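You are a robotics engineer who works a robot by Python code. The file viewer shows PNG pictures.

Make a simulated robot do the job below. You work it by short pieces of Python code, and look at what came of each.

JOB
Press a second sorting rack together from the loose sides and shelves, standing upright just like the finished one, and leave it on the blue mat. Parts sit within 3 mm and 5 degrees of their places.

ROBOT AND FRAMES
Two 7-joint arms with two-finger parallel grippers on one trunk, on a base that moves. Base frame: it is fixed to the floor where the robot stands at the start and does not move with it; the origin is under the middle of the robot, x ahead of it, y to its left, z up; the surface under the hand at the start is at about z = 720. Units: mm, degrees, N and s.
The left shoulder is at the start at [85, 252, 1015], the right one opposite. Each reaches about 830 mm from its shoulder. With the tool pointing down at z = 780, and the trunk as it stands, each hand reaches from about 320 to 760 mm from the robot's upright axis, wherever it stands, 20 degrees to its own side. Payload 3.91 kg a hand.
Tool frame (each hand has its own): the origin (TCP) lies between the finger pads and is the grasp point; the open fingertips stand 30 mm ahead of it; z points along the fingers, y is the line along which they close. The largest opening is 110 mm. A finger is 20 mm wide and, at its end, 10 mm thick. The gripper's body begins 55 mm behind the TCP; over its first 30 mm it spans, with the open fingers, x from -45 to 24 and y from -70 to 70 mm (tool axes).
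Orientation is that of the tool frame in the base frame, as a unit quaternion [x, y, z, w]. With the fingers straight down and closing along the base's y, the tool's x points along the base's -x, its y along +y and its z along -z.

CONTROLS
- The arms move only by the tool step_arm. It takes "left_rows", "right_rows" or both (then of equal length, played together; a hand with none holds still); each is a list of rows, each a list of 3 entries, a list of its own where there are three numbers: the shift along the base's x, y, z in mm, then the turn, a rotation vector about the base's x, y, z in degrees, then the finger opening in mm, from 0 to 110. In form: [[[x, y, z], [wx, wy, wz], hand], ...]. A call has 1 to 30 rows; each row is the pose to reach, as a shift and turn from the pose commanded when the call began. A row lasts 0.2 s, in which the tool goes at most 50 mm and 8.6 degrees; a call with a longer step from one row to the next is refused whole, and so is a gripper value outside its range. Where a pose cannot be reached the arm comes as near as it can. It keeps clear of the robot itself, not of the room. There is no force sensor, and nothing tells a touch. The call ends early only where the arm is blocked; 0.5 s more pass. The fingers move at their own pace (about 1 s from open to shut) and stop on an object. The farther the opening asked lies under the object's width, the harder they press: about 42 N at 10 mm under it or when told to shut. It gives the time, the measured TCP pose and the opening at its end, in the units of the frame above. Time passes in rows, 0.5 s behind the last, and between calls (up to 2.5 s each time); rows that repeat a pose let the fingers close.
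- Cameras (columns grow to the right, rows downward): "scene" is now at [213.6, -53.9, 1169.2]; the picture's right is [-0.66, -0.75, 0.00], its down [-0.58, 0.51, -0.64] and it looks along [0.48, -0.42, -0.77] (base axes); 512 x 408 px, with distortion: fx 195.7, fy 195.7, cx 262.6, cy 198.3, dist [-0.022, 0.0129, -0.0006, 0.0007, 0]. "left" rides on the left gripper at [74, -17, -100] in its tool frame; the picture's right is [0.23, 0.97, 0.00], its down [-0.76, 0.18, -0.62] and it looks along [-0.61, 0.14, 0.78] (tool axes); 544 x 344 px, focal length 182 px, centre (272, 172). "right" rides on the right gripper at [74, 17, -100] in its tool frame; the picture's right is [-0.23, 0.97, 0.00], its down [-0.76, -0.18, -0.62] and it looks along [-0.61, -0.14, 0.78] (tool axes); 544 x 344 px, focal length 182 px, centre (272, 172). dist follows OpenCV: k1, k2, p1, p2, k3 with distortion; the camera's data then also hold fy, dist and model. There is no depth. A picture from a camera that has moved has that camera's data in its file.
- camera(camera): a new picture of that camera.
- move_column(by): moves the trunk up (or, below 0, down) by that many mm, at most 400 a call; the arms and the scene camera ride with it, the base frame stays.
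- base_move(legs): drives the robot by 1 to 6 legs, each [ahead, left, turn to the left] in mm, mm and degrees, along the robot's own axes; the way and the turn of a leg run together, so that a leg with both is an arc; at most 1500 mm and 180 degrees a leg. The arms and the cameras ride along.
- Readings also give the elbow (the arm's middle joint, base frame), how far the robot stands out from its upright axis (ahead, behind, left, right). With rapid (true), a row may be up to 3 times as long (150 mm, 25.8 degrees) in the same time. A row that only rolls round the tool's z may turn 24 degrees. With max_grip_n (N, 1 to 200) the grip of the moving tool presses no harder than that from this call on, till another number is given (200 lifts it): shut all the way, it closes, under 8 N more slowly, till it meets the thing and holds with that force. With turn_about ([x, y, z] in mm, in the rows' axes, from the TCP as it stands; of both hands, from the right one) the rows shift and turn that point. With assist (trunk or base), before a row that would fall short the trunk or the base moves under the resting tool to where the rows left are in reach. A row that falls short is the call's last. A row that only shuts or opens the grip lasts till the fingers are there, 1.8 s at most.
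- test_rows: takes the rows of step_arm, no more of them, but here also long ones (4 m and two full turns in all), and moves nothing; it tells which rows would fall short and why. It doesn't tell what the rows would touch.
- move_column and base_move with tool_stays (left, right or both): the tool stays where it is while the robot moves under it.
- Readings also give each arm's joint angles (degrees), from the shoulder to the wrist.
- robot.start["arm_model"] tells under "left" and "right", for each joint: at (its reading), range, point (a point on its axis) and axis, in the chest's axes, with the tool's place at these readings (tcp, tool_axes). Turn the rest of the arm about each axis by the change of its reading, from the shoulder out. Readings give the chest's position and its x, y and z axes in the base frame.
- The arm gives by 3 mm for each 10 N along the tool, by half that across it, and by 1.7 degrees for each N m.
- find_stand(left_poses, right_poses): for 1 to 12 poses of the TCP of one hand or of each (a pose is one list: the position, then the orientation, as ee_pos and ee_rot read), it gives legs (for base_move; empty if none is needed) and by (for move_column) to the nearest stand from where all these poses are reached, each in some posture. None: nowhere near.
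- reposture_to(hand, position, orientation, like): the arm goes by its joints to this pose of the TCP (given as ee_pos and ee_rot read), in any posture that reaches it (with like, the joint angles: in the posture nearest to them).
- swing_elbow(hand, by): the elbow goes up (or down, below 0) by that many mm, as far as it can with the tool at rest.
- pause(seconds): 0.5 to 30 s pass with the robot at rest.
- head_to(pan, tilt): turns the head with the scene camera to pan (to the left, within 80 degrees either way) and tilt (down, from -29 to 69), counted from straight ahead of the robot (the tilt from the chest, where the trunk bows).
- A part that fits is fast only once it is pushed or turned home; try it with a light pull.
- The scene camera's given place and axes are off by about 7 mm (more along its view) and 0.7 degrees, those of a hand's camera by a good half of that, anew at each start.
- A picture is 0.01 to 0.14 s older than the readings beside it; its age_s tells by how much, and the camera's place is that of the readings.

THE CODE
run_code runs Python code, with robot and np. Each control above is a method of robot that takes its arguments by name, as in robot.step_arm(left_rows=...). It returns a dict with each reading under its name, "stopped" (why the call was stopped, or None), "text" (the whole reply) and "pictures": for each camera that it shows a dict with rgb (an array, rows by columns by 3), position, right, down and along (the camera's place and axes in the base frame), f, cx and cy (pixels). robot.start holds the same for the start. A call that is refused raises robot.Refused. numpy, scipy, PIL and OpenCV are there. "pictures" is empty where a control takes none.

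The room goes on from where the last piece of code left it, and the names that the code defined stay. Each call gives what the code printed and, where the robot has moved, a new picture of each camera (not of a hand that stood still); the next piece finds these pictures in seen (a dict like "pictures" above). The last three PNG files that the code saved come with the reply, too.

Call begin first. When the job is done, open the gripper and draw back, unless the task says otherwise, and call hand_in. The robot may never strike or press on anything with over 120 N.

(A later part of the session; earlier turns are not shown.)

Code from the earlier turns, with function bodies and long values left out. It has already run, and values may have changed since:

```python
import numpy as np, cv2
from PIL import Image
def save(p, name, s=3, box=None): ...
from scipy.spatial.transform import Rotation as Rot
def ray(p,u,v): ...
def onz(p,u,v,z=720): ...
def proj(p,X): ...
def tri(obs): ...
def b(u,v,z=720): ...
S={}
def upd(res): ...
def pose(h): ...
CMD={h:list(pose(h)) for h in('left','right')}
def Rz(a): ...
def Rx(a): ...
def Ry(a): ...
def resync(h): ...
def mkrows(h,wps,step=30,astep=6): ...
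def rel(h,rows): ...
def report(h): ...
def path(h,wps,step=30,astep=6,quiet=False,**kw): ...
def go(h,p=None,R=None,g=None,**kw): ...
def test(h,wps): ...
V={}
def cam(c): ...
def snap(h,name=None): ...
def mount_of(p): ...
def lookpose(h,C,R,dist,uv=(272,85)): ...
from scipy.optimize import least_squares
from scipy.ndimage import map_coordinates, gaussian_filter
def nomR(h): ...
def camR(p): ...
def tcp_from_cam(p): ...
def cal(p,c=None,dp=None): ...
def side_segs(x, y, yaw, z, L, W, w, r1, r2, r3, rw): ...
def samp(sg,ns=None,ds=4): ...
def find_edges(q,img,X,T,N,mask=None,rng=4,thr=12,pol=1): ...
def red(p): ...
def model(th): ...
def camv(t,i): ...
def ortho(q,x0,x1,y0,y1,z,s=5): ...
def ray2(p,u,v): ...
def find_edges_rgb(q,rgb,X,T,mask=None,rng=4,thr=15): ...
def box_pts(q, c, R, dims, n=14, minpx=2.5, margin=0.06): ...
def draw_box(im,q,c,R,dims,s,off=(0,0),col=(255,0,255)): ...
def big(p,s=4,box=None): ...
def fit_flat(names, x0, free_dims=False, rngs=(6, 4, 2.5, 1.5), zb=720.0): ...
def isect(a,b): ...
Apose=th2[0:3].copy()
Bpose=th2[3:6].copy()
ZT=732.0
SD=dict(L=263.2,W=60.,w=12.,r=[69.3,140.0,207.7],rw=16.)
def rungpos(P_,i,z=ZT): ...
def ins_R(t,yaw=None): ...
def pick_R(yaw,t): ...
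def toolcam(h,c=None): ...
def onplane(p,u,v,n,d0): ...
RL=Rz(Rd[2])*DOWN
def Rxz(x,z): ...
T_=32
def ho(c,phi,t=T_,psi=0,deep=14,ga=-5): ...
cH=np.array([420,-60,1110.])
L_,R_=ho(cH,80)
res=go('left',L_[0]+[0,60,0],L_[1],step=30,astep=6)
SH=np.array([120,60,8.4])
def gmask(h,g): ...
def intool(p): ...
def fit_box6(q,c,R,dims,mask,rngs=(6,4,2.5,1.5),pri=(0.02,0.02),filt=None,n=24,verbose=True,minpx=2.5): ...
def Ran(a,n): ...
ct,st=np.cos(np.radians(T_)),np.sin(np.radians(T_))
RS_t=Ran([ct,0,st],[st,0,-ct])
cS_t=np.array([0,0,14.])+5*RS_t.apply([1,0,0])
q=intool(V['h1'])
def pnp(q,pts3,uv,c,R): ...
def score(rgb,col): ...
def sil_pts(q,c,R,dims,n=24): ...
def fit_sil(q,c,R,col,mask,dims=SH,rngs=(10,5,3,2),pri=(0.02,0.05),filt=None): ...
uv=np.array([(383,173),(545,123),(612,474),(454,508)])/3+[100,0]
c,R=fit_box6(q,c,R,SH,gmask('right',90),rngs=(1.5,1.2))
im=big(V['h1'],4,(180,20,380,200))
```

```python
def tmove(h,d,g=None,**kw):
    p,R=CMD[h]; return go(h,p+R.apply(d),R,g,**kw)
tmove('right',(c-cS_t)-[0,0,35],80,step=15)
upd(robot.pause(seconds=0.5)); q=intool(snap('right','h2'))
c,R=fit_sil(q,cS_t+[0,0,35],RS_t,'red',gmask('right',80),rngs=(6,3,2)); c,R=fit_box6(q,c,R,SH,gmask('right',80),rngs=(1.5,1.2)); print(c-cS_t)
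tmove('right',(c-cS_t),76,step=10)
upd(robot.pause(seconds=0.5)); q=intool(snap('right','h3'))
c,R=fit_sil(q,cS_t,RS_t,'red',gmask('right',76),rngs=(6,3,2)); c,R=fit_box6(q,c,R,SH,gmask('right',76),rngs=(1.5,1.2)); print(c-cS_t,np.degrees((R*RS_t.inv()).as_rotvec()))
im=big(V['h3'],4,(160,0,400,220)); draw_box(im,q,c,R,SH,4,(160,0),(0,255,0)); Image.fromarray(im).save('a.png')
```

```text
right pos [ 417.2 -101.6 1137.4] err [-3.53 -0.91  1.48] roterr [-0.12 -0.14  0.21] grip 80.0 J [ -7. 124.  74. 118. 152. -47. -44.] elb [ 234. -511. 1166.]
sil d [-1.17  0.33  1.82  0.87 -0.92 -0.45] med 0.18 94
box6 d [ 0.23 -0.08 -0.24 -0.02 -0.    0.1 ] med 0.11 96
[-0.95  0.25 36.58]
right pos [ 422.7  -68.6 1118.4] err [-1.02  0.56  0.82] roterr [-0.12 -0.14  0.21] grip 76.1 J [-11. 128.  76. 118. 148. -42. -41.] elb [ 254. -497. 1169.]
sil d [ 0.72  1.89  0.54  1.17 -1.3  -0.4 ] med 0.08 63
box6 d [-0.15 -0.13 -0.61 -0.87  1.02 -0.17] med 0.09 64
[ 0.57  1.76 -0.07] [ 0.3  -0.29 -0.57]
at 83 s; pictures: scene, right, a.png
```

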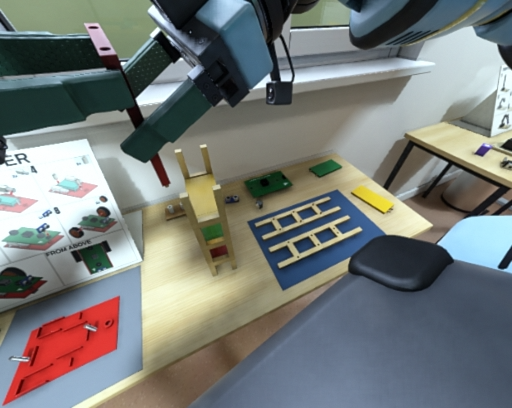

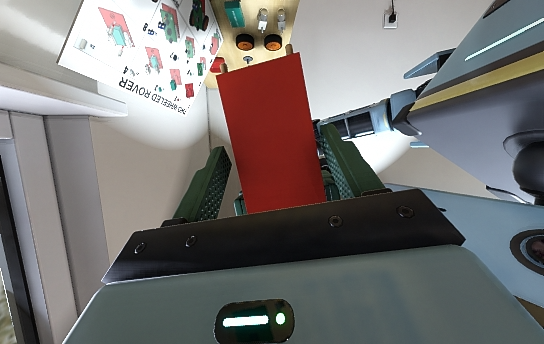

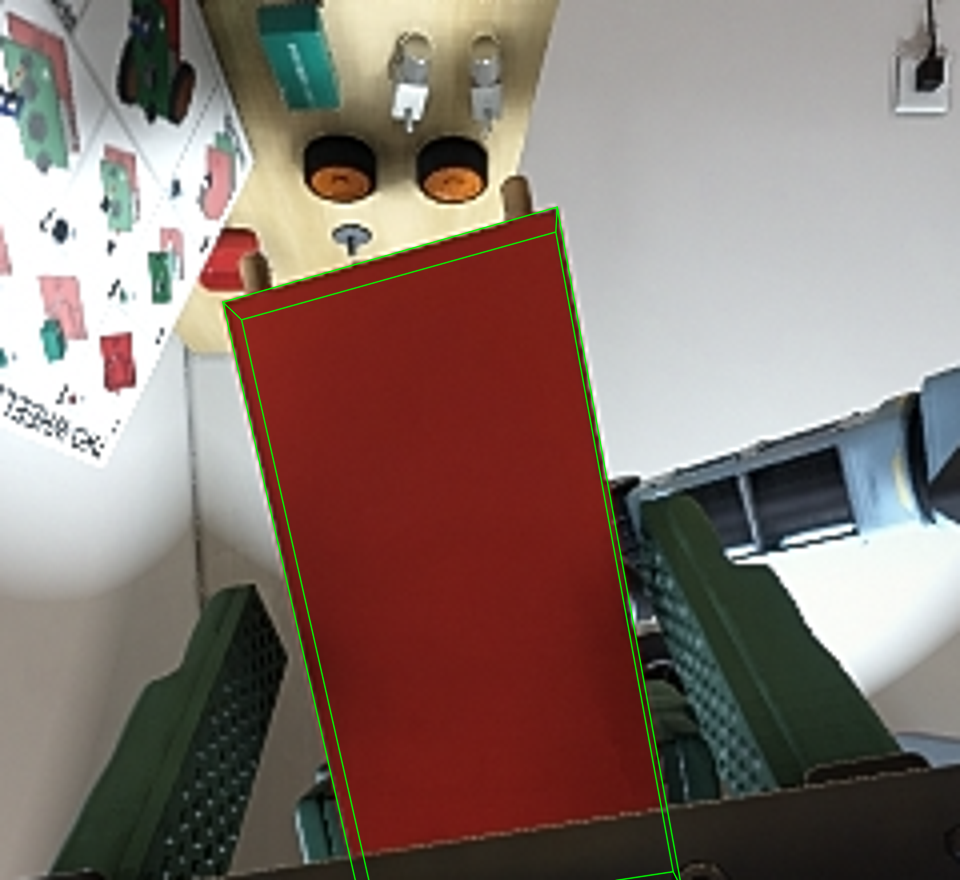

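```python
tmove('right',[0,1.6,0],76)
go('right',None,None,45)
if 55<S['right_gripper_width']<62:
    go('left',None,None,85)
    tmove('left',[0,0,-70],85)
upd(robot.pause(seconds=0.5)); q=intool(snap('right','h4'))
c,R=fit_sil(q,cS_t,RS_t,'red',gmask('right',60),rngs=(6,3,2)); c,R=fit_box6(q,c,R,SH,gmask('right',60),rngs=(1.5,1.2)); print(c-cS_t,np.degrees((R*RS_t.inv()).as_rotvec()))
HELD=(c,R)
im=big(V['h4'],4,(160,0,400,220)); draw_box(im,q,c,R,SH,4,(160,0),(0,255,0)); Image.fromarray(im).save('a.png')
```

```text
right pos [ 419.2  -68.5 1119.2] err [-2.94  0.66  1.9 ] roterr [-0.12 -0.14  0.21] grip 76.1 J [-11. 128.  76. 119. 148. -41. -41.] elb [ 254. -500. 1169.]
right pos [ 418.7  -68.5 1119. ] err [-3.44  0.66  1.7 ] roterr [ 0.1  -0.14  0.23] grip 59.3 J [-11. 128.  76. 119. 148. -42. -41.] elb [ 254. -500. 1169.]
left pos [ 412.7  -30.9 1148.3] err [-0.15  0.1  -2.27] roterr [ 0.04 -0.15  0.18] grip 84.9 J [134.  41. -75. 122. 133. -15. 145.] elb [ 348.  452. 1066.]
left pos [ 413.2   38.7 1148.9] err [ 0.35 -0.3  -1.67] roterr [ 0.08 -0.1   0.35] grip 84.9 J [125.  51. -64. 124. 140. -26. 139.] elb [ 314.  496. 1028.]
sil d [ 0.41 -0.9   1.56  1.01 -0.39 -0.28] med 0.09 48
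box6 d [ 0.04  0.1  -0.92 -0.49  0.6  -0.21] med 0.06 45
[ 0.45 -0.81  0.63] [ 0.52  0.21 -0.5 ]
at 86 s; pictures: scene, right, left, a.png
```

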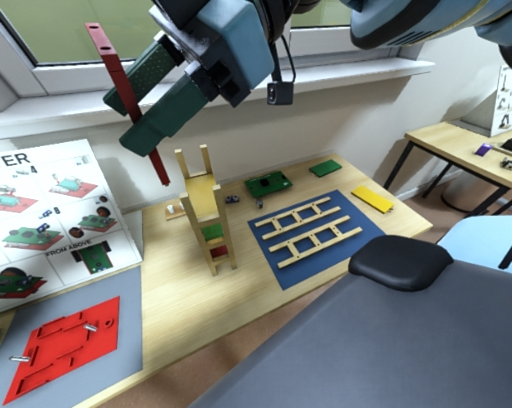

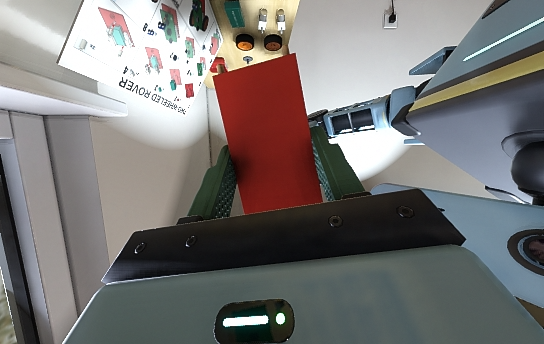

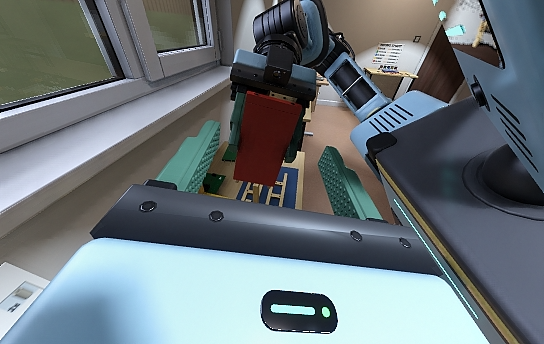

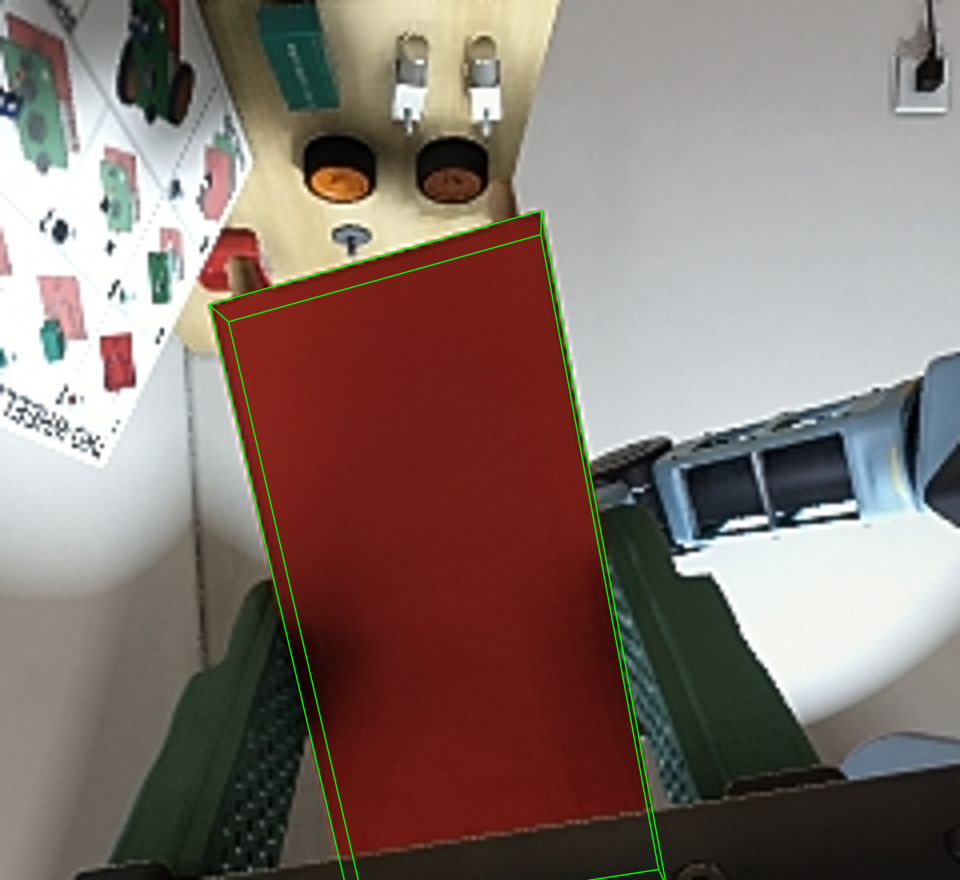

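```python
go('left',[400,150,1120],None,85)
def tool_for(cw,Rw,held):
    c,R=held; Rt=Rw*R.inv(); return np.array(cw)-Rt.apply(c),Rt
def shelf_target(i,h,P_=None):
    P_=Apose if P_ is None else P_
    u=Rz(P_[2]).apply([0,1,0]); return rungpos(P_,i)+[0,0,60+h],Ran([0,0,-1],-u)
HELD=(HELD[0],RS_t)
p,Rt=tool_for(*shelf_target(2,40),HELD)
path('right',[([400,-310,1110],None),(p+[0,-15,100],Rt),(p,Rt)],step=30)
upd(robot.pause(seconds=0.5)); snap('right','i1'); save(V['i1'],'a.png',4,(130,0,430,150))
```

```text
left pos [ 402.2  150.  1118.6] err [ 2.2  0.  -1.4] roterr [ 0.08 -0.33  0.35] grip 84.9 J [ 94.  64. -32. 126. 147. -44. 129.] elb [236. 545. 957.]
right pos [ 382.4 -281.   844.9] err [-3.11 -0.82 -0.24] roterr [-0.08  0.23  0.17] grip 59.1 J [-24.  85.  46. 127. 135. -49. -72.] elb [  90. -588.  997.]
at 92 s; pictures: scene, right, left, a.png
```

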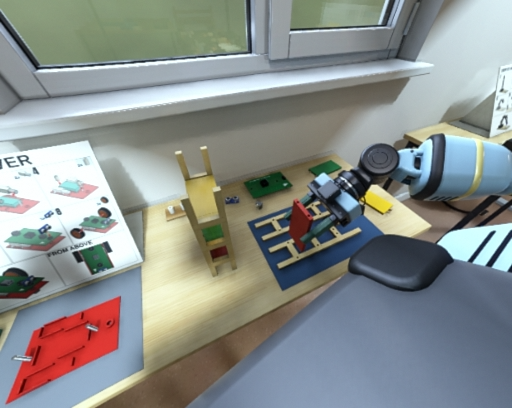

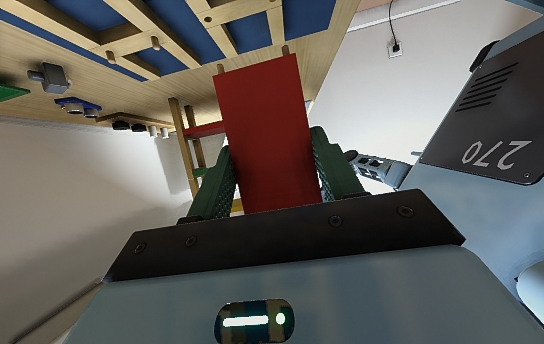

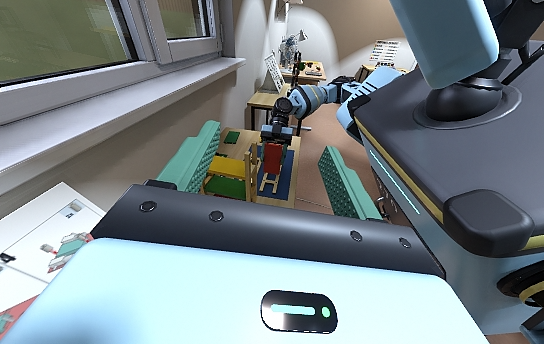

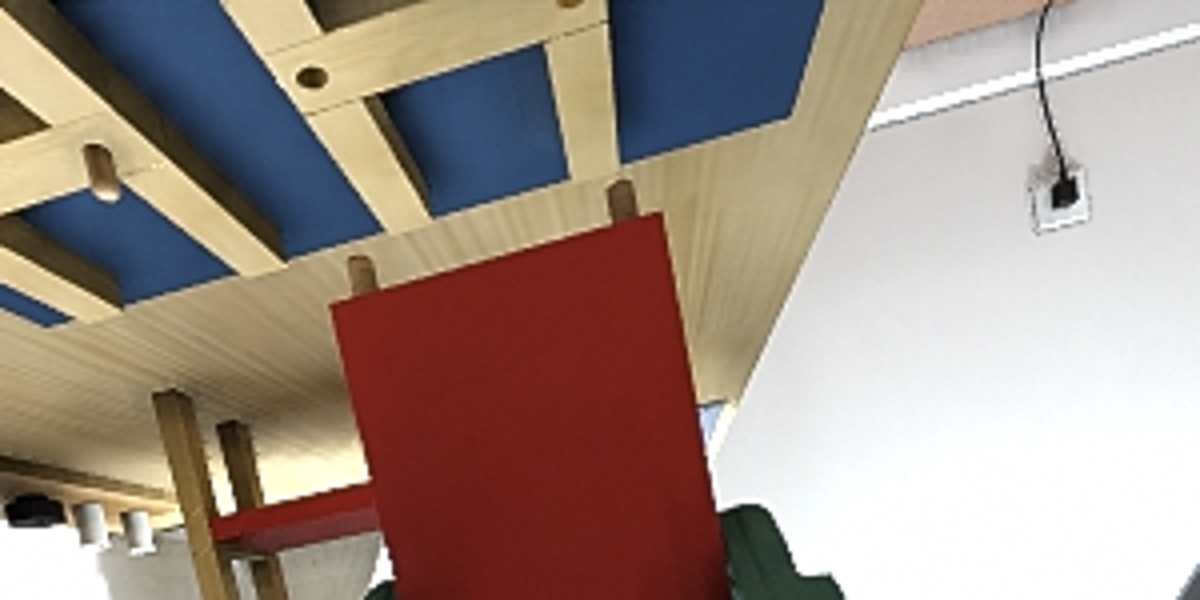

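```python
HS=[8,16,24]
def side_pts(holes=True,ds=2.5):
    X,T,N,_=samp(side_segs(0,0,0,0,SD['L'],SD['W'],12.05,*SD['r'],SD['rw']),None,ds)
    if holes:
        an=np.radians(np.arange(0,360,30)); cs=np.stack([np.cos(an),np.sin(an),0*an],1); tg=np.stack([-np.sin(an),np.cos(an),0*an],1)
        for i in range(3):
            for s in(-1,1):
                X=np.vstack([X,np.array([s*HS[i],SD['r'][i]-SD['L']/2,0])+2.7*cs]); T=np.vstack([T,tg*0.3]); N=np.vstack([N,-cs*0.3])
    return X,T,N
APT=side_pts(True); BPT=side_pts(False)
def planar(P_,z=ZT): return np.array([P_[0],P_[1],z]),Rz(P_[2])
def hullmask(m,q,c,R,dims,grow=3):
    cs=np.array([[i,j,k] for i in(-.5,.5) for j in(-.5,.5) for k in(-.5,.5)]); W_=c+R.apply(cs*dims)
    if ((W_-q['position'])@q['along']).min()<10: return m
    t=np.zeros_like(m); cv2.fillConvexPoly(t,cv2.convexHull(np.clip(proj(q,W_),-3000,3000).astype(np.int32)),1)
    return m|cv2.dilate(t,np.ones((2*grow+1,2*grow+1),np.uint8))
def fit_sides(p,A0,B0,mask,rngs=(4,2.5,1.5,1.2),priA=0.05,verbose=True):
    x=np.zeros(9); img=red(p)
    for rng in rngs:
        q=cal(p,None,x[:6]); E=[]
        for P_,PT in((A0+x[6:],APT),(B0,BPT)):
            if P_ is None: continue
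            c,R=planar(P_); ok,e,n=find_edges(q,img,c+R.apply(PT[0]),R.apply(PT[1]),R.apply(PT[2]),mask,rng,14); E.append((PT[0][ok],e[ok],n[ok]))
        def f(x):
            q=cal(p,None,x[:6]); out=[]
            for (X,e,n),P_ in zip(E,(A0+x[6:],B0)):
                c,R=planar(P_)
                if len(X): out.append(((proj(q,c+R.apply(X))-e)*n).sum(1))
            return np.concatenate(out+[x[:6]/[.7,.7,.7,.12,.12,.12]*0.3,x[6:]*priA])
        sol=least_squares(f,x,loss='soft_l1',f_scale=0.3); x=sol.x
    if verbose: print('sides dp',x[:6],'dA',x[6:],'med',np.median(np.abs(sol.fun[:-9])).round(2),[len(e[0]) for e in E])
    return x[:6],A0+x[6:]
def truetool(p,dp):
    t,Rt=tcp_from_cam(p); return t+dp[:3],Rot.from_rotvec(np.radians(dp[3:]))*Rt
def draw_pts(im,q,X,s,off,col=(255,0,255),r=1):
    for u in (proj(q,X)-off)*s:
        if np.abs(u).max()<5000: cv2.circle(im,tuple((u*16-8).astype(int).tolist()),int(r*16),col,-1,cv2.LINE_AA,4)
def measure(i,col,name='m',refit=True,box=(190,10,350,110),s=8,useB=True,fn='a.png'):
    global HELD,Apose
    p=snap('right',name); qt=intool(p); gm=gmask('right',60)
    if refit:
        c,R=fit_sil(qt,HELD[0],HELD[1],col,gm,rngs=(4,2)); c,R=fit_box6(qt,c,HELD[1],SH,gm,rngs=(1.5,1.2),pri=(0.02,0.6)); HELD=(c,R)
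    c,R=HELD; m=hullmask(gm,qt,c,R,SH,2)
    for sg in(-1,1): m=hullmask(m,qt,c+R.apply([64,sg*HS[i],0]),R,np.array([8,5,5.]),2)
    q0=cal(p)
    for j in DONE: m=hullmask(m,q0,*shelf_target(j,0),SH,2) if False else m
    dp,A=fit_sides(p,Apose,Bpose if useB else None,m); t,Rt=truetool(p,dp); q=cal(p,None,dp)
    cw,Rw=t+Rt.apply(c),Rt*R; ct_,Rt_=shelf_target(i,0,A); RA=Rz(A[2])
    base=RA.inv().apply(cw+Rw.apply([60,0,0])-rungpos(A,i)); tip=RA.inv().apply(cw+Rw.apply([68,0,0])-rungpos(A,i))
    rot=RA.inv().apply(np.degrees((Rw*Rt_.inv()).as_rotvec()))
    print('TIP (across,along,up)',tip,'base',base,'rot',rot,'| held',c-cS_t,np.degrees((R*RS_t.inv()).as_rotvec()),'| tool-cmd',t-CMD['right'][0])
    im=big(p,s,box); draw_box(im,q,cw,Rw,SH,s,box[:2],(0,255,255)); ca,Ra=planar(A); draw_pts(im,q,ca+Ra.apply(APT[0]),s,box[:2])
    Image.fromarray(np.vstack([big(p,s,box),im])).save(fn)
    return dict(tip=tip,rot=rot,A=A,t=t,Rt=Rt,cw=cw,Rw=Rw,dp=dp)
DONE=[]
def correct(m,h,rot=True,gain=1,**kw):
    RA=Rz(m['A'][2]); p,R=CMD['right']; tipw=m['cw']+m['Rw'].apply([68,0,0])
    dR=Rot.from_rotvec(-np.radians(RA.apply(m['rot']))) if rot else Rot.identity()
    d=RA.apply([-m['tip'][0]*gain,-m['tip'][1]*gain,h-m['tip'][2]]); arm=m['t']-tipw
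    return go('right',p+d+dR.apply(arm)-arm,dR*R,step=8,**kw)
m=measure(2,'red')
correct(m,5); upd(robot.pause(seconds=0.5)); m=measure(2,'red')
```

```text
sil d [-0.62 -0.37  1.04 -0.14  1.29 -0.45] med 0.08 47
box6 d [ 0.55  0.25 -1.01  0.18  0.48 -0.45] med 0.06 46
sides dp [ 0.14 -0.02  0.69 -0.06 -0.04 -0.01] dA [-0.3   0.02 -0.06] med 0.04 [103, 147]
TIP (across,along,up) [-2.05 -2.51 33.01] base [-2.1  -2.43 41.01] rot [-0.6  -0.31  0.28] | held [ 0.38 -0.93  0.67] [ 0.18  0.48 -0.45] | tool-cmd [-2.98 -1.39  0.99]
right pos [ 385.8 -279.2  817.9] err [-2.39 -0.25  0.89] roterr [0.11 0.08 0.06] grip 59.1 J [-26.  87.  41. 125. 138. -44. -78.] elb [  98. -587. 1002.]
sil d [-0.79 -0.19  1.19 -0.36  1.5  -0.08] med 0.12 47
box6 d [ 0.74  0.19 -1.24 -0.02  0.19 -0.  ] med 0.07 47
sides dp [ 0.37 -1.23  0.38 -0.08 -0.01 -0.14] dA [-0.34  0.23 -0.1 ] med 0.06 [111, 183]
TIP (across,along,up) [-0.34  0.6   4.97] base [-0.35  0.63 12.97] rot [-0.2  -0.07 -0.27] | held [ 0.33 -0.92  0.63] [ 0.16  0.67 -0.45] | tool-cmd [-3.3  -0.27  0.89]
at 94 s; pictures: scene, right, a.png
```

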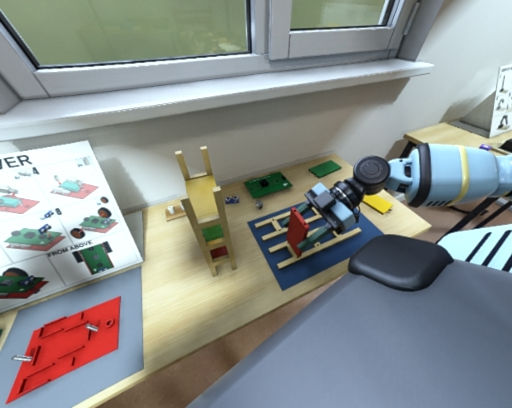

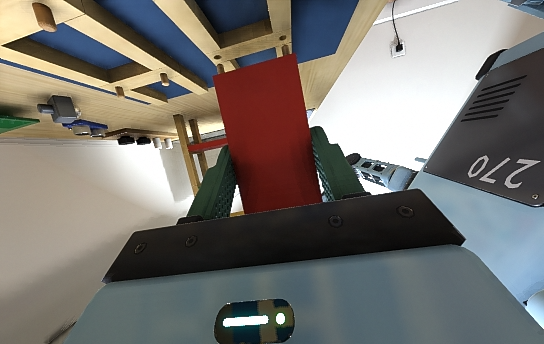

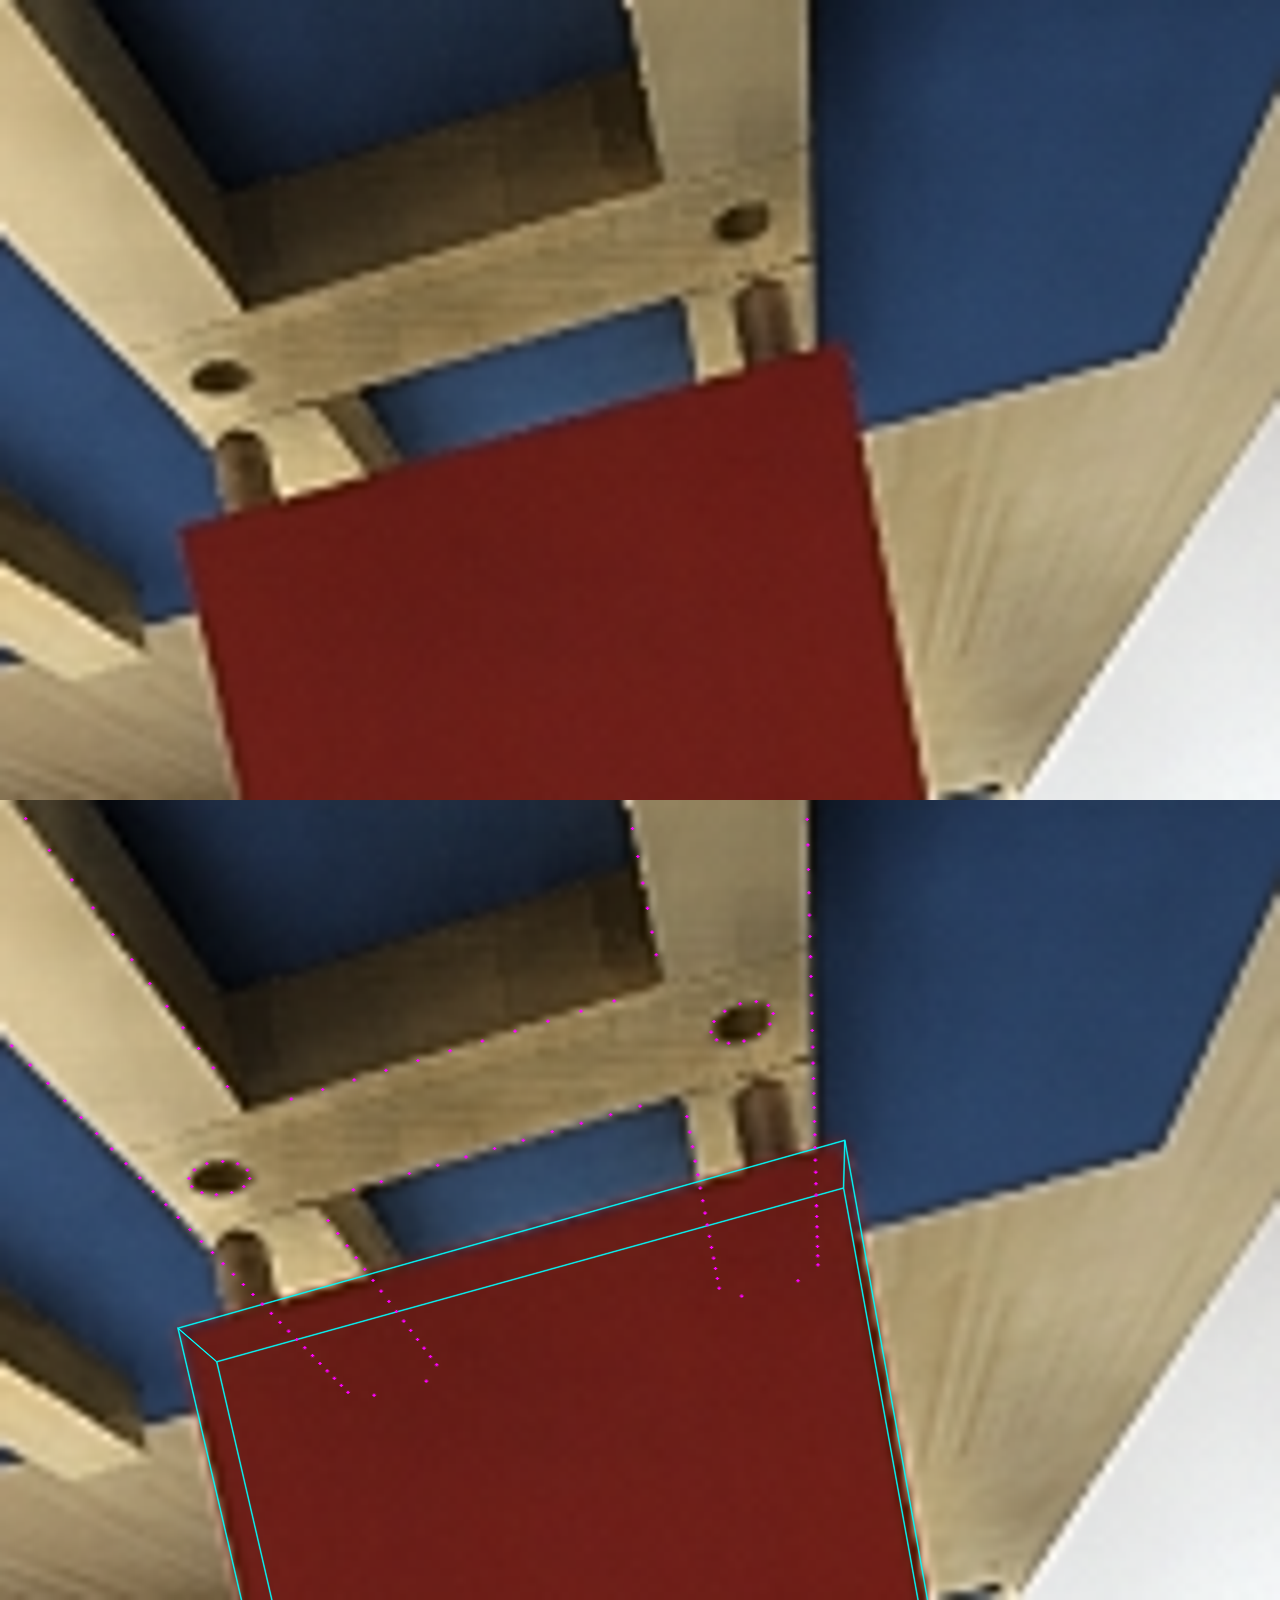

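```python
q=cal(V['l5']); wn=Rz(-12).apply([0,1,0]); d0=np.array([443.5,-67.7,0])@wn
for uv in((383,75),(415,73),(392,147),(425,143),(440,530),(482,530),(360,68),(428,68)): print(uv,onplane(q,uv[0]/3,uv[1]/3,wn,d0))
q=cal(V['l3'])
for uv in((385,170),(403,163),(190,197),(215,250),(138,287),(163,285),(205,263),(195,325),(227,305)): print(uv,onplane(q,uv[0]/3,uv[1]/3,wn,d0))
Apose=m['A'].copy()
correct(m,1.5); upd(robot.pause(seconds=0.5)); m=measure(2,'red')
```

```text
(383, 75) [454.11 -69.96 777.51]
(415, 73) [453.88 -69.91 769.46]
(392, 147) [462.51 -71.74 778.79]
(425, 143) [462.73 -71.79 769.99]
(440, 530) [529.35 -85.95 788.91]
(482, 530) [542.2  -88.68 773.94]
(360, 68) [453.37 -69.8  782.21]
(428, 68) [453.26 -69.77 765.63]
(385, 170) [454.42 -70.02 778.45]
(403, 163) [454.89 -70.12 770.01]
(190, 197) [444.3  -67.87 834.49]
(215, 250) [453.37 -69.8  835.29]
(138, 287) [453.16 -69.75 852.02]
(163, 285) [454.58 -70.06 848.03]
(205, 263) [454.52 -70.04 838.56]
(195, 325) [462.8  -71.8  847.03]
(227, 305) [462.69 -71.78 839.  ]
right pos [ 385.9 -279.9  814.3] err [-2.62  0.    0.8 ] roterr [-0.09  0.19 -0.13] grip 59.1 J [-26.  88.  41. 125. 138. -44. -79.] elb [ 103. -584. 1003.]
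sil d [-0.79 -0.2   1.36 -0.31  1.45 -0.05] med 0.11 48
box6 d [ 0.76  0.19 -1.29 -0.02  0.06 -0.02] med 0.05 45
sides dp [ 0.18 -0.08 -0.54 -0.1   0.02 -0.18] dA [ 0.08 -0.08  0.11] med 0.07 [95, 187]
TIP (across,along,up) [0.61 0.2  1.91] base [0.6  0.24 9.91] rot [-0.25 -0.07 -0.34] | held [ 0.3  -0.93  0.7 ] [ 0.14  0.73 -0.47] | tool-cmd [-2.85  0.06  1.36]
at 95 s; pictures: scene, right, a.png
```

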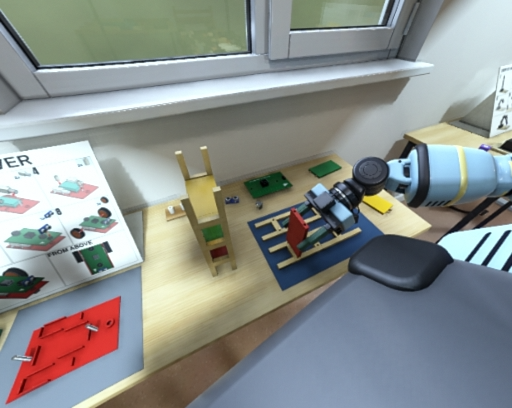

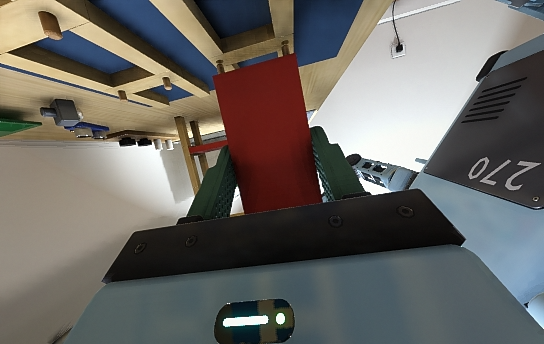

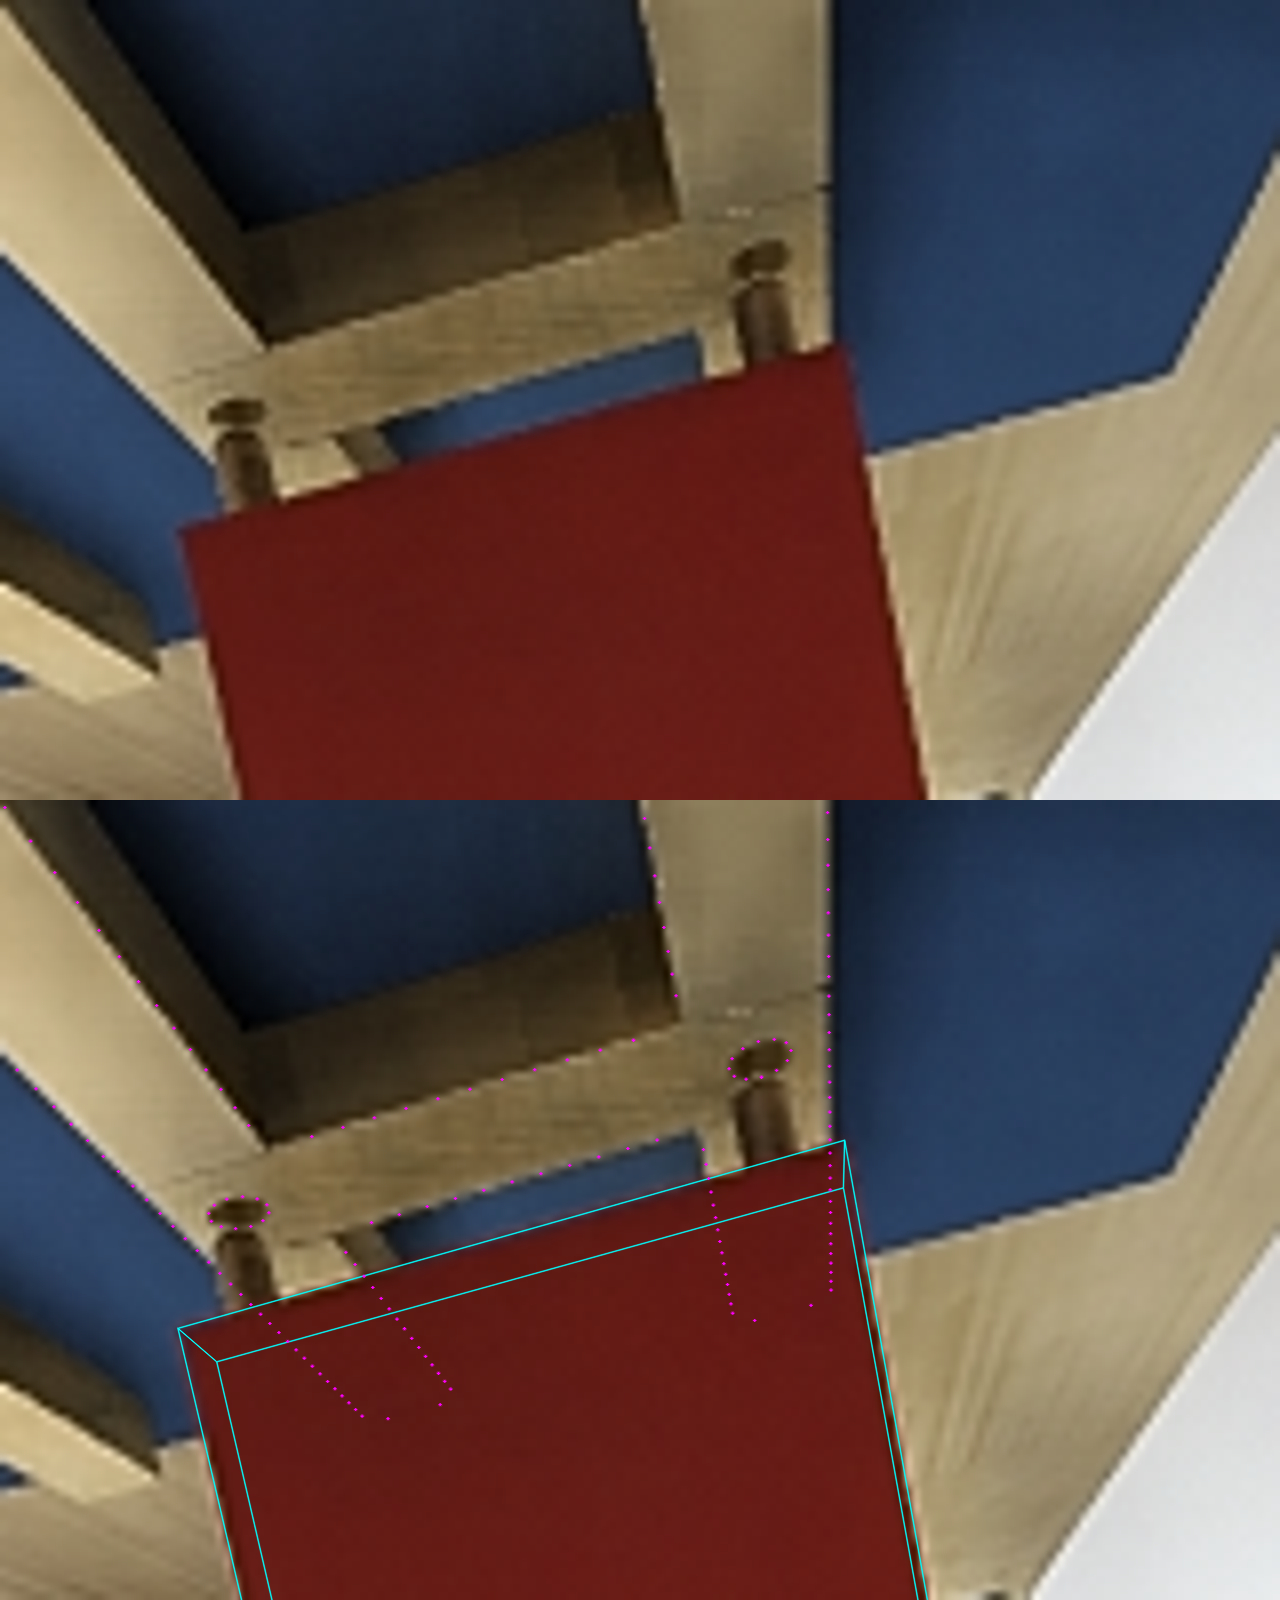

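```python
correct(m,1.2,rot=False,gain=0.8); upd(robot.pause(seconds=0.5)); m=measure(2,'red')
if np.hypot(*m['tip'][:2])<0.6:
    correct(m,-2.5,rot=False,gain=0.5); upd(robot.pause(seconds=0.5)); m=measure(2,'red')
```

```text
right pos [ 385.5 -281.7  813.4] err [-2.51 -1.72  0.62] roterr [-0.14 -0.01  0.23] grip 59.1 J [-26.  88.  41. 125. 138. -44. -80.] elb [ 101. -584. 1001.]
sil d [-0.69 -0.21  1.22 -0.34  1.21 -0.02] med 0.11 47
box6 d [ 0.69  0.2  -1.21 -0.02  0.01  0.01] med 0.05 45
sides dp [-0.37  0.03  0.24 -0.17 -0.02 -0.27] dA [ 0.09 -0.19  0.16] med 0.06 [87, 187]
TIP (across,along,up) [ 0.63 -0.16  1.33] base [ 0.62 -0.12  9.33] rot [-0.29 -0.1   0.1 ] | held [ 0.3  -0.93  0.71] [ 0.12  0.73 -0.47] | tool-cmd [-2.36 -0.28  1.5 ]
at 96 s; pictures: scene, a.png
```

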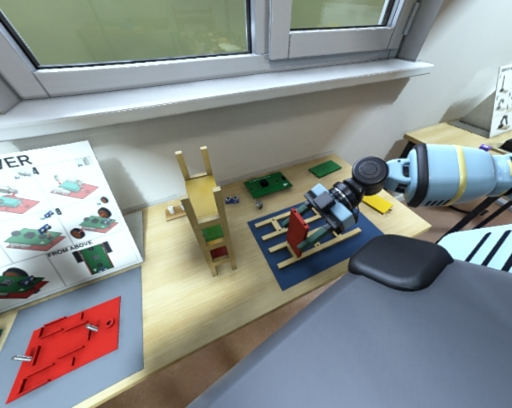

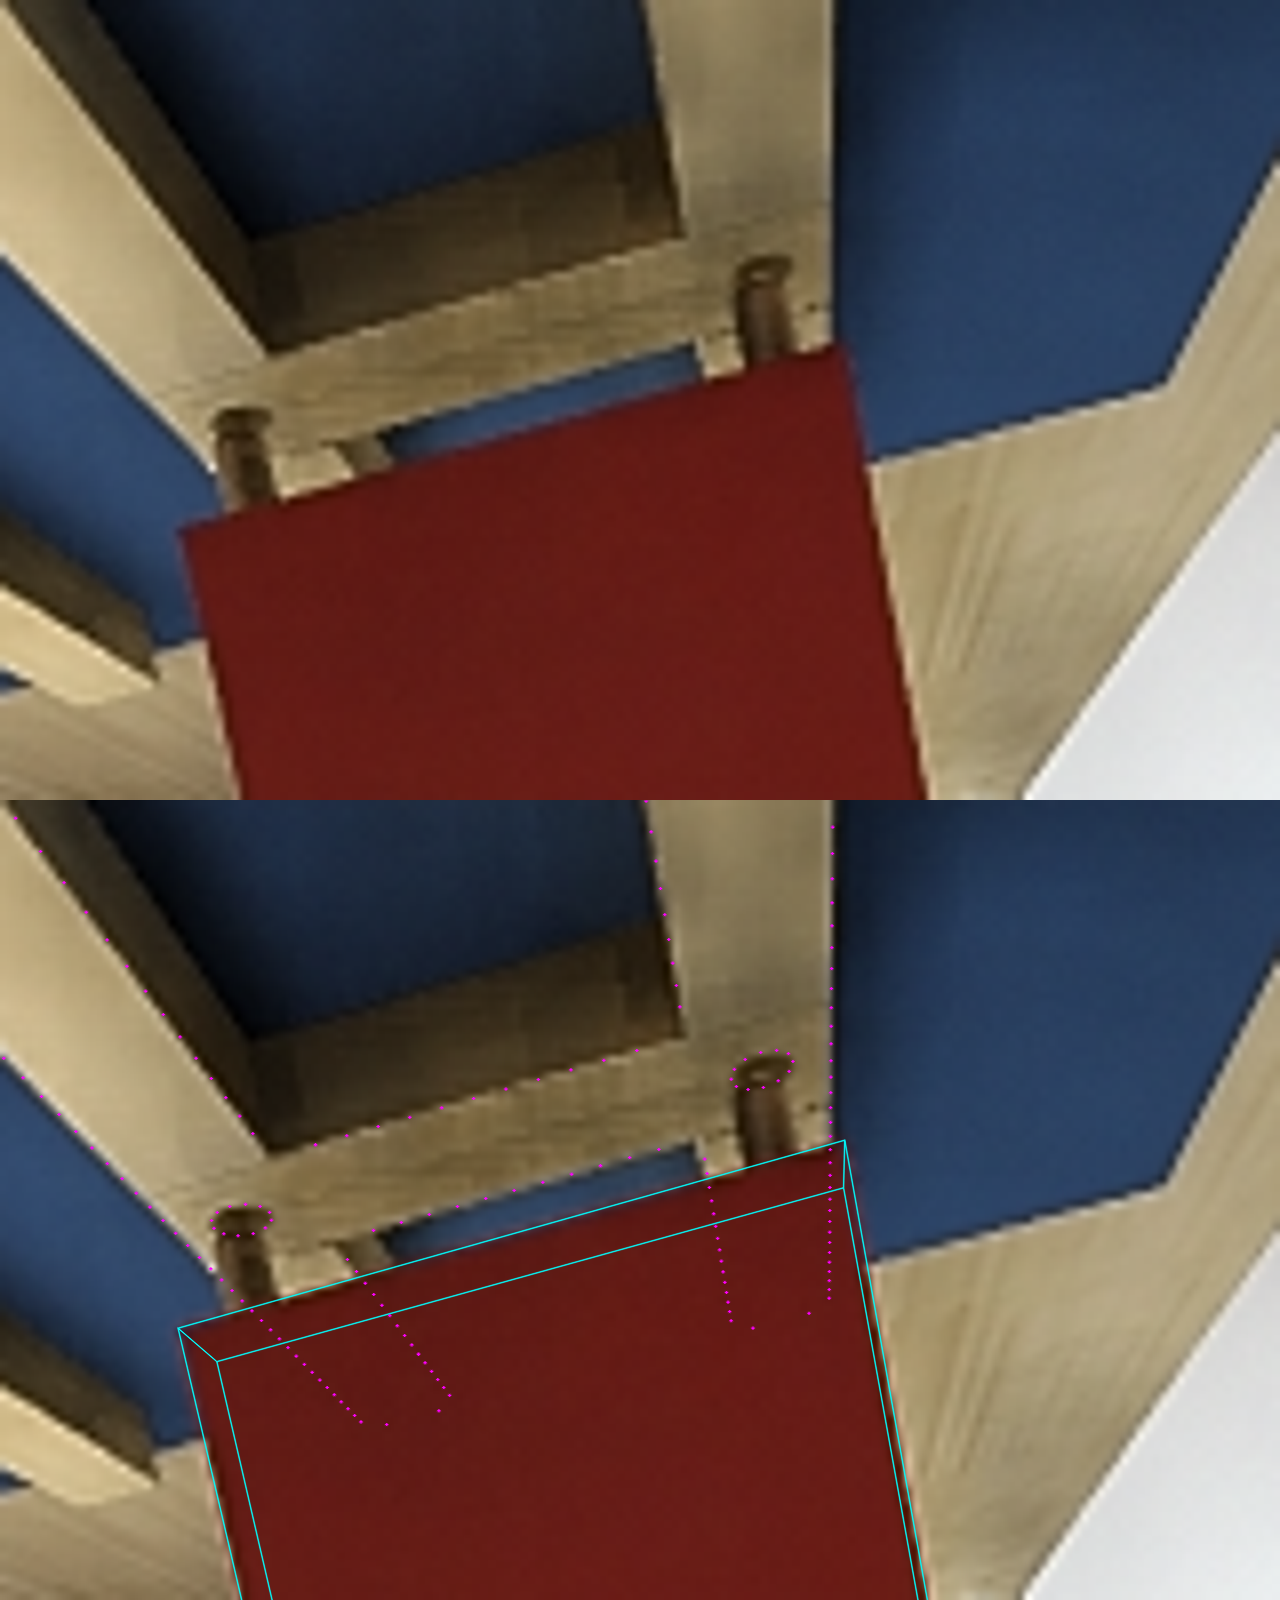

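```python
correct(m,0.6,rot=False,gain=0.9); m=measure(2,'red')
correct(m,-2.5,rot=False,gain=0.5); upd(robot.pause(seconds=0.5)); m=measure(2,'red')
```

```text
right pos [ 385.5 -281.5  813.6] err [-1.97 -1.75  1.54] roterr [-0.14 -0.01  0.23] grip 59.1 J [-26.  88.  41. 125. 138. -44. -80.] elb [ 101. -584. 1001.]
sil d [-0.71 -0.2   1.22 -0.35  1.25 -0.06] med 0.12 47
box6 d [ 0.7   0.2  -1.25 -0.01  0.02 -0.01] med 0.05 45
sides dp [-0.37  0.13  0.16 -0.17 -0.03 -0.28] dA [ 0.03 -0.22  0.09] med 0.06 [87, 187]
TIP (across,along,up) [ 0.59 -0.05  1.39] base [ 0.58 -0.01  9.39] rot [-0.3  -0.11  0.17] | held [ 0.3  -0.92  0.68] [ 0.11  0.75 -0.47] | tool-cmd [-1.82 -0.42  2.28]
right pos [ 384.7 -280.9  809.8] err [-2.49 -1.23  1.64] roterr [-0.1   0.03  0.15] grip 59.1 J [-26.  88.  40. 125. 139. -44. -81.] elb [ 104. -584. 1003.]
sil d [-0.83 -0.19  1.37 -0.18  1.13  0.07] med 0.11 48
box6 d [ 0.99  0.19 -1.26 -0.15 -0.13 -0.09] med 0.13 44
sides dp [ 0.37 -0.05  0.27 -0.09 -0.11 -0.35] dA [-0.14 -0.87  0.1 ] med 0.05 [81, 189]
TIP (across,along,up) [ 0.09  0.76 -1.93] base [0.07 0.76 6.07] rot [-0.02 -0.08  0.33] | held [ 0.46 -0.93  0.79] [-0.04  0.63 -0.56] | tool-cmd [-2.12 -0.65  3.01]
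at 97 s; pictures: scene, right, a.png
```

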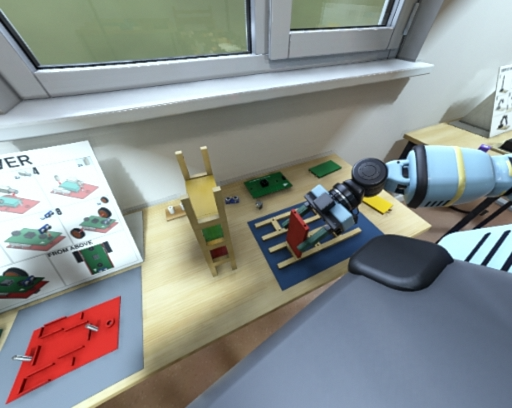

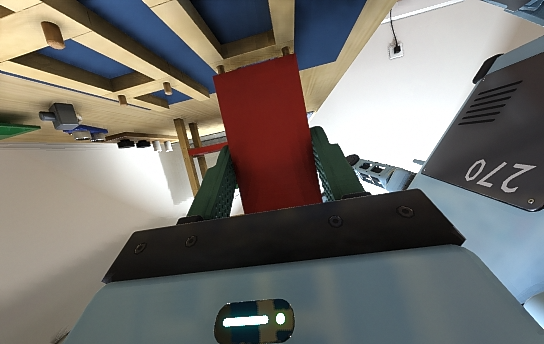

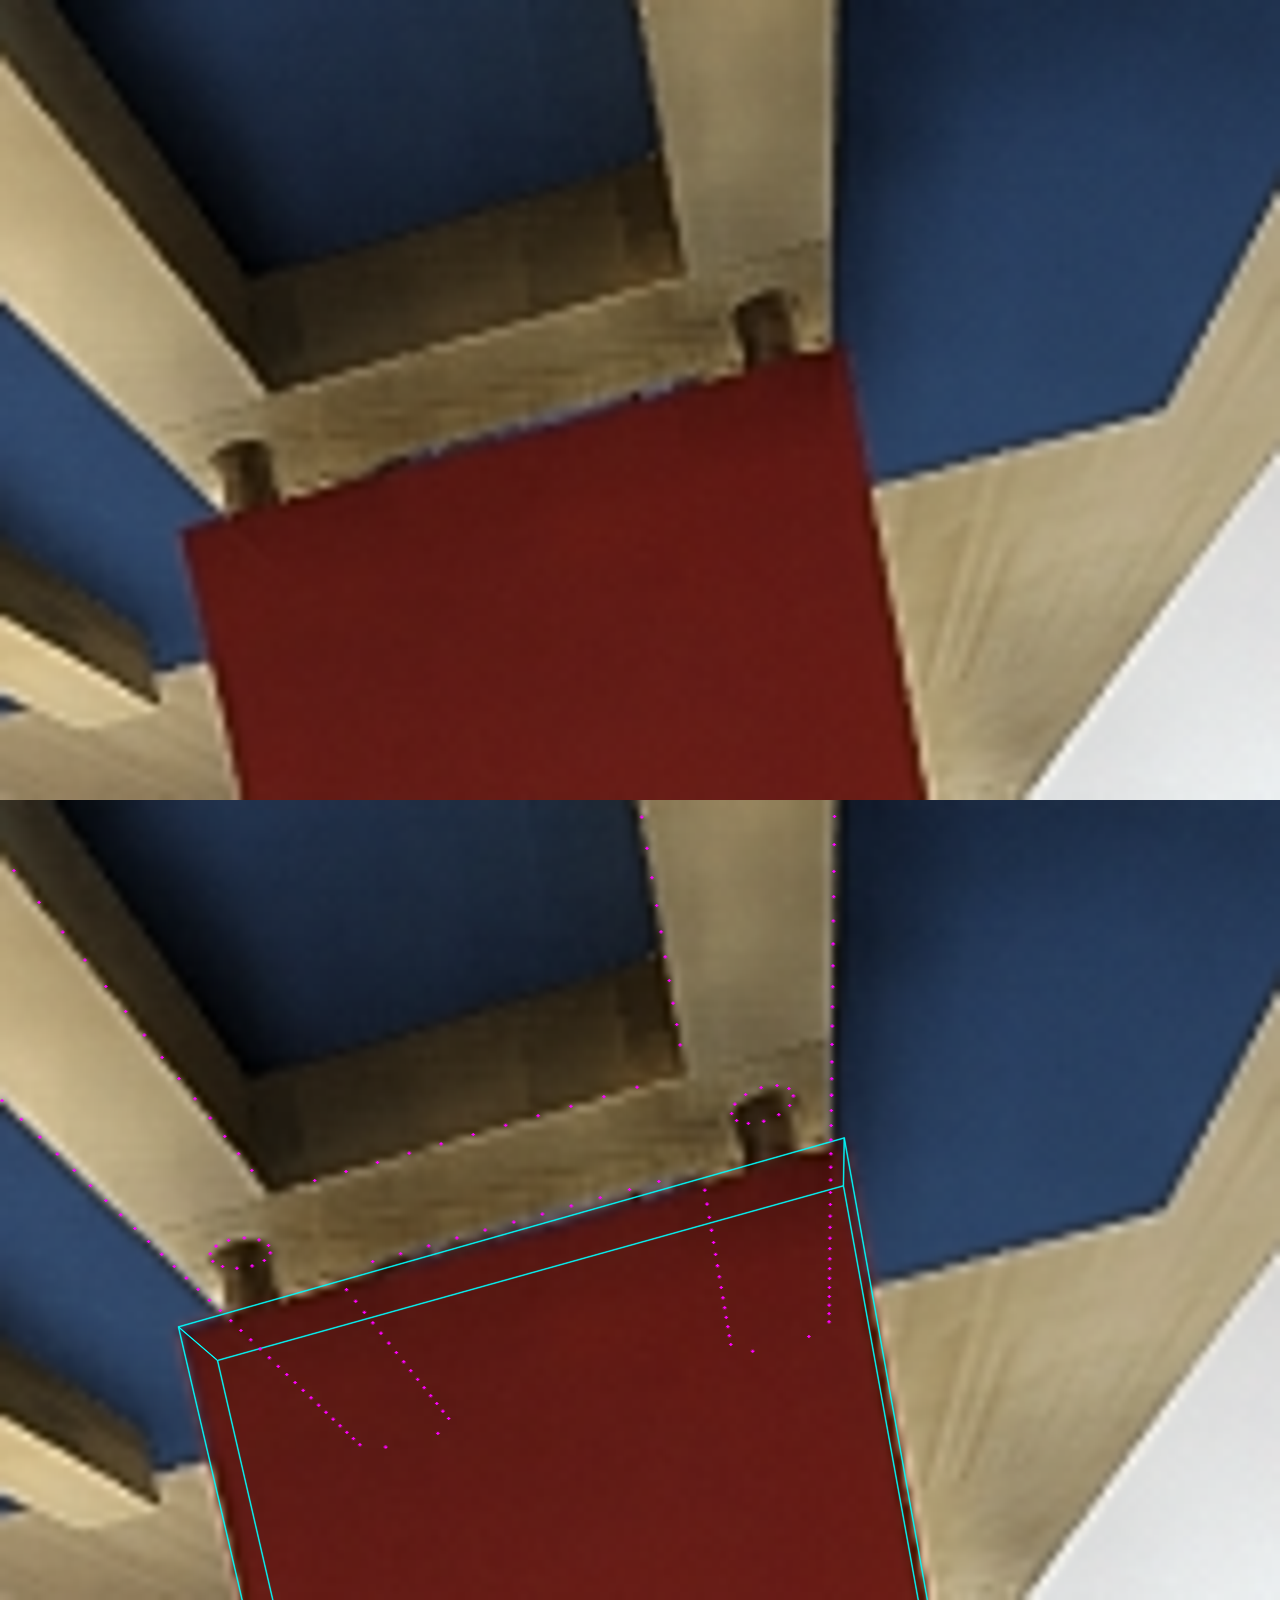

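```python
def down(h,d,**kw): return go(h,CMD[h][0]-[0,0,d],None,step=2,quiet=True,**kw)
import io,contextlib
def qm(*a,**k):
    f=io.StringIO()
    with contextlib.redirect_stdout(f): m=measure(*a,**k)
    print([l for l in f.getvalue().splitlines() if l.startswith('TIP')][0]); return m
for k in range(3):
    down('right',3); m=qm(2,'red')
```

```text
TIP (across,along,up) [ 0.14  1.01 -2.45] base [0.12 0.99 5.55] rot [ 0.12 -0.12  0.23] | held [ 0.32 -0.94  0.74] [ 0.1   0.57 -0.45] | tool-cmd [-2.09 -0.75  5.33]
TIP (across,along,up) [ 0.16  1.07 -3.87] base [0.14 1.03 4.13] rot [ 0.27 -0.11  0.23] | held [ 0.23 -0.91  0.76] [ 0.05  0.59 -0.36] | tool-cmd [-2.12 -1.01  6.8 ]
TIP (across,along,up) [ 0.14  0.45 -7.9 ] base [0.12 0.42 0.1 ] rot [ 0.23 -0.15  0.22] | held [ 0.22 -0.87  0.62] [-0.    0.55 -0.26] | tool-cmd [-2.22 -0.85  5.7 ]
at 99 s; pictures: scene, right, a.png
```

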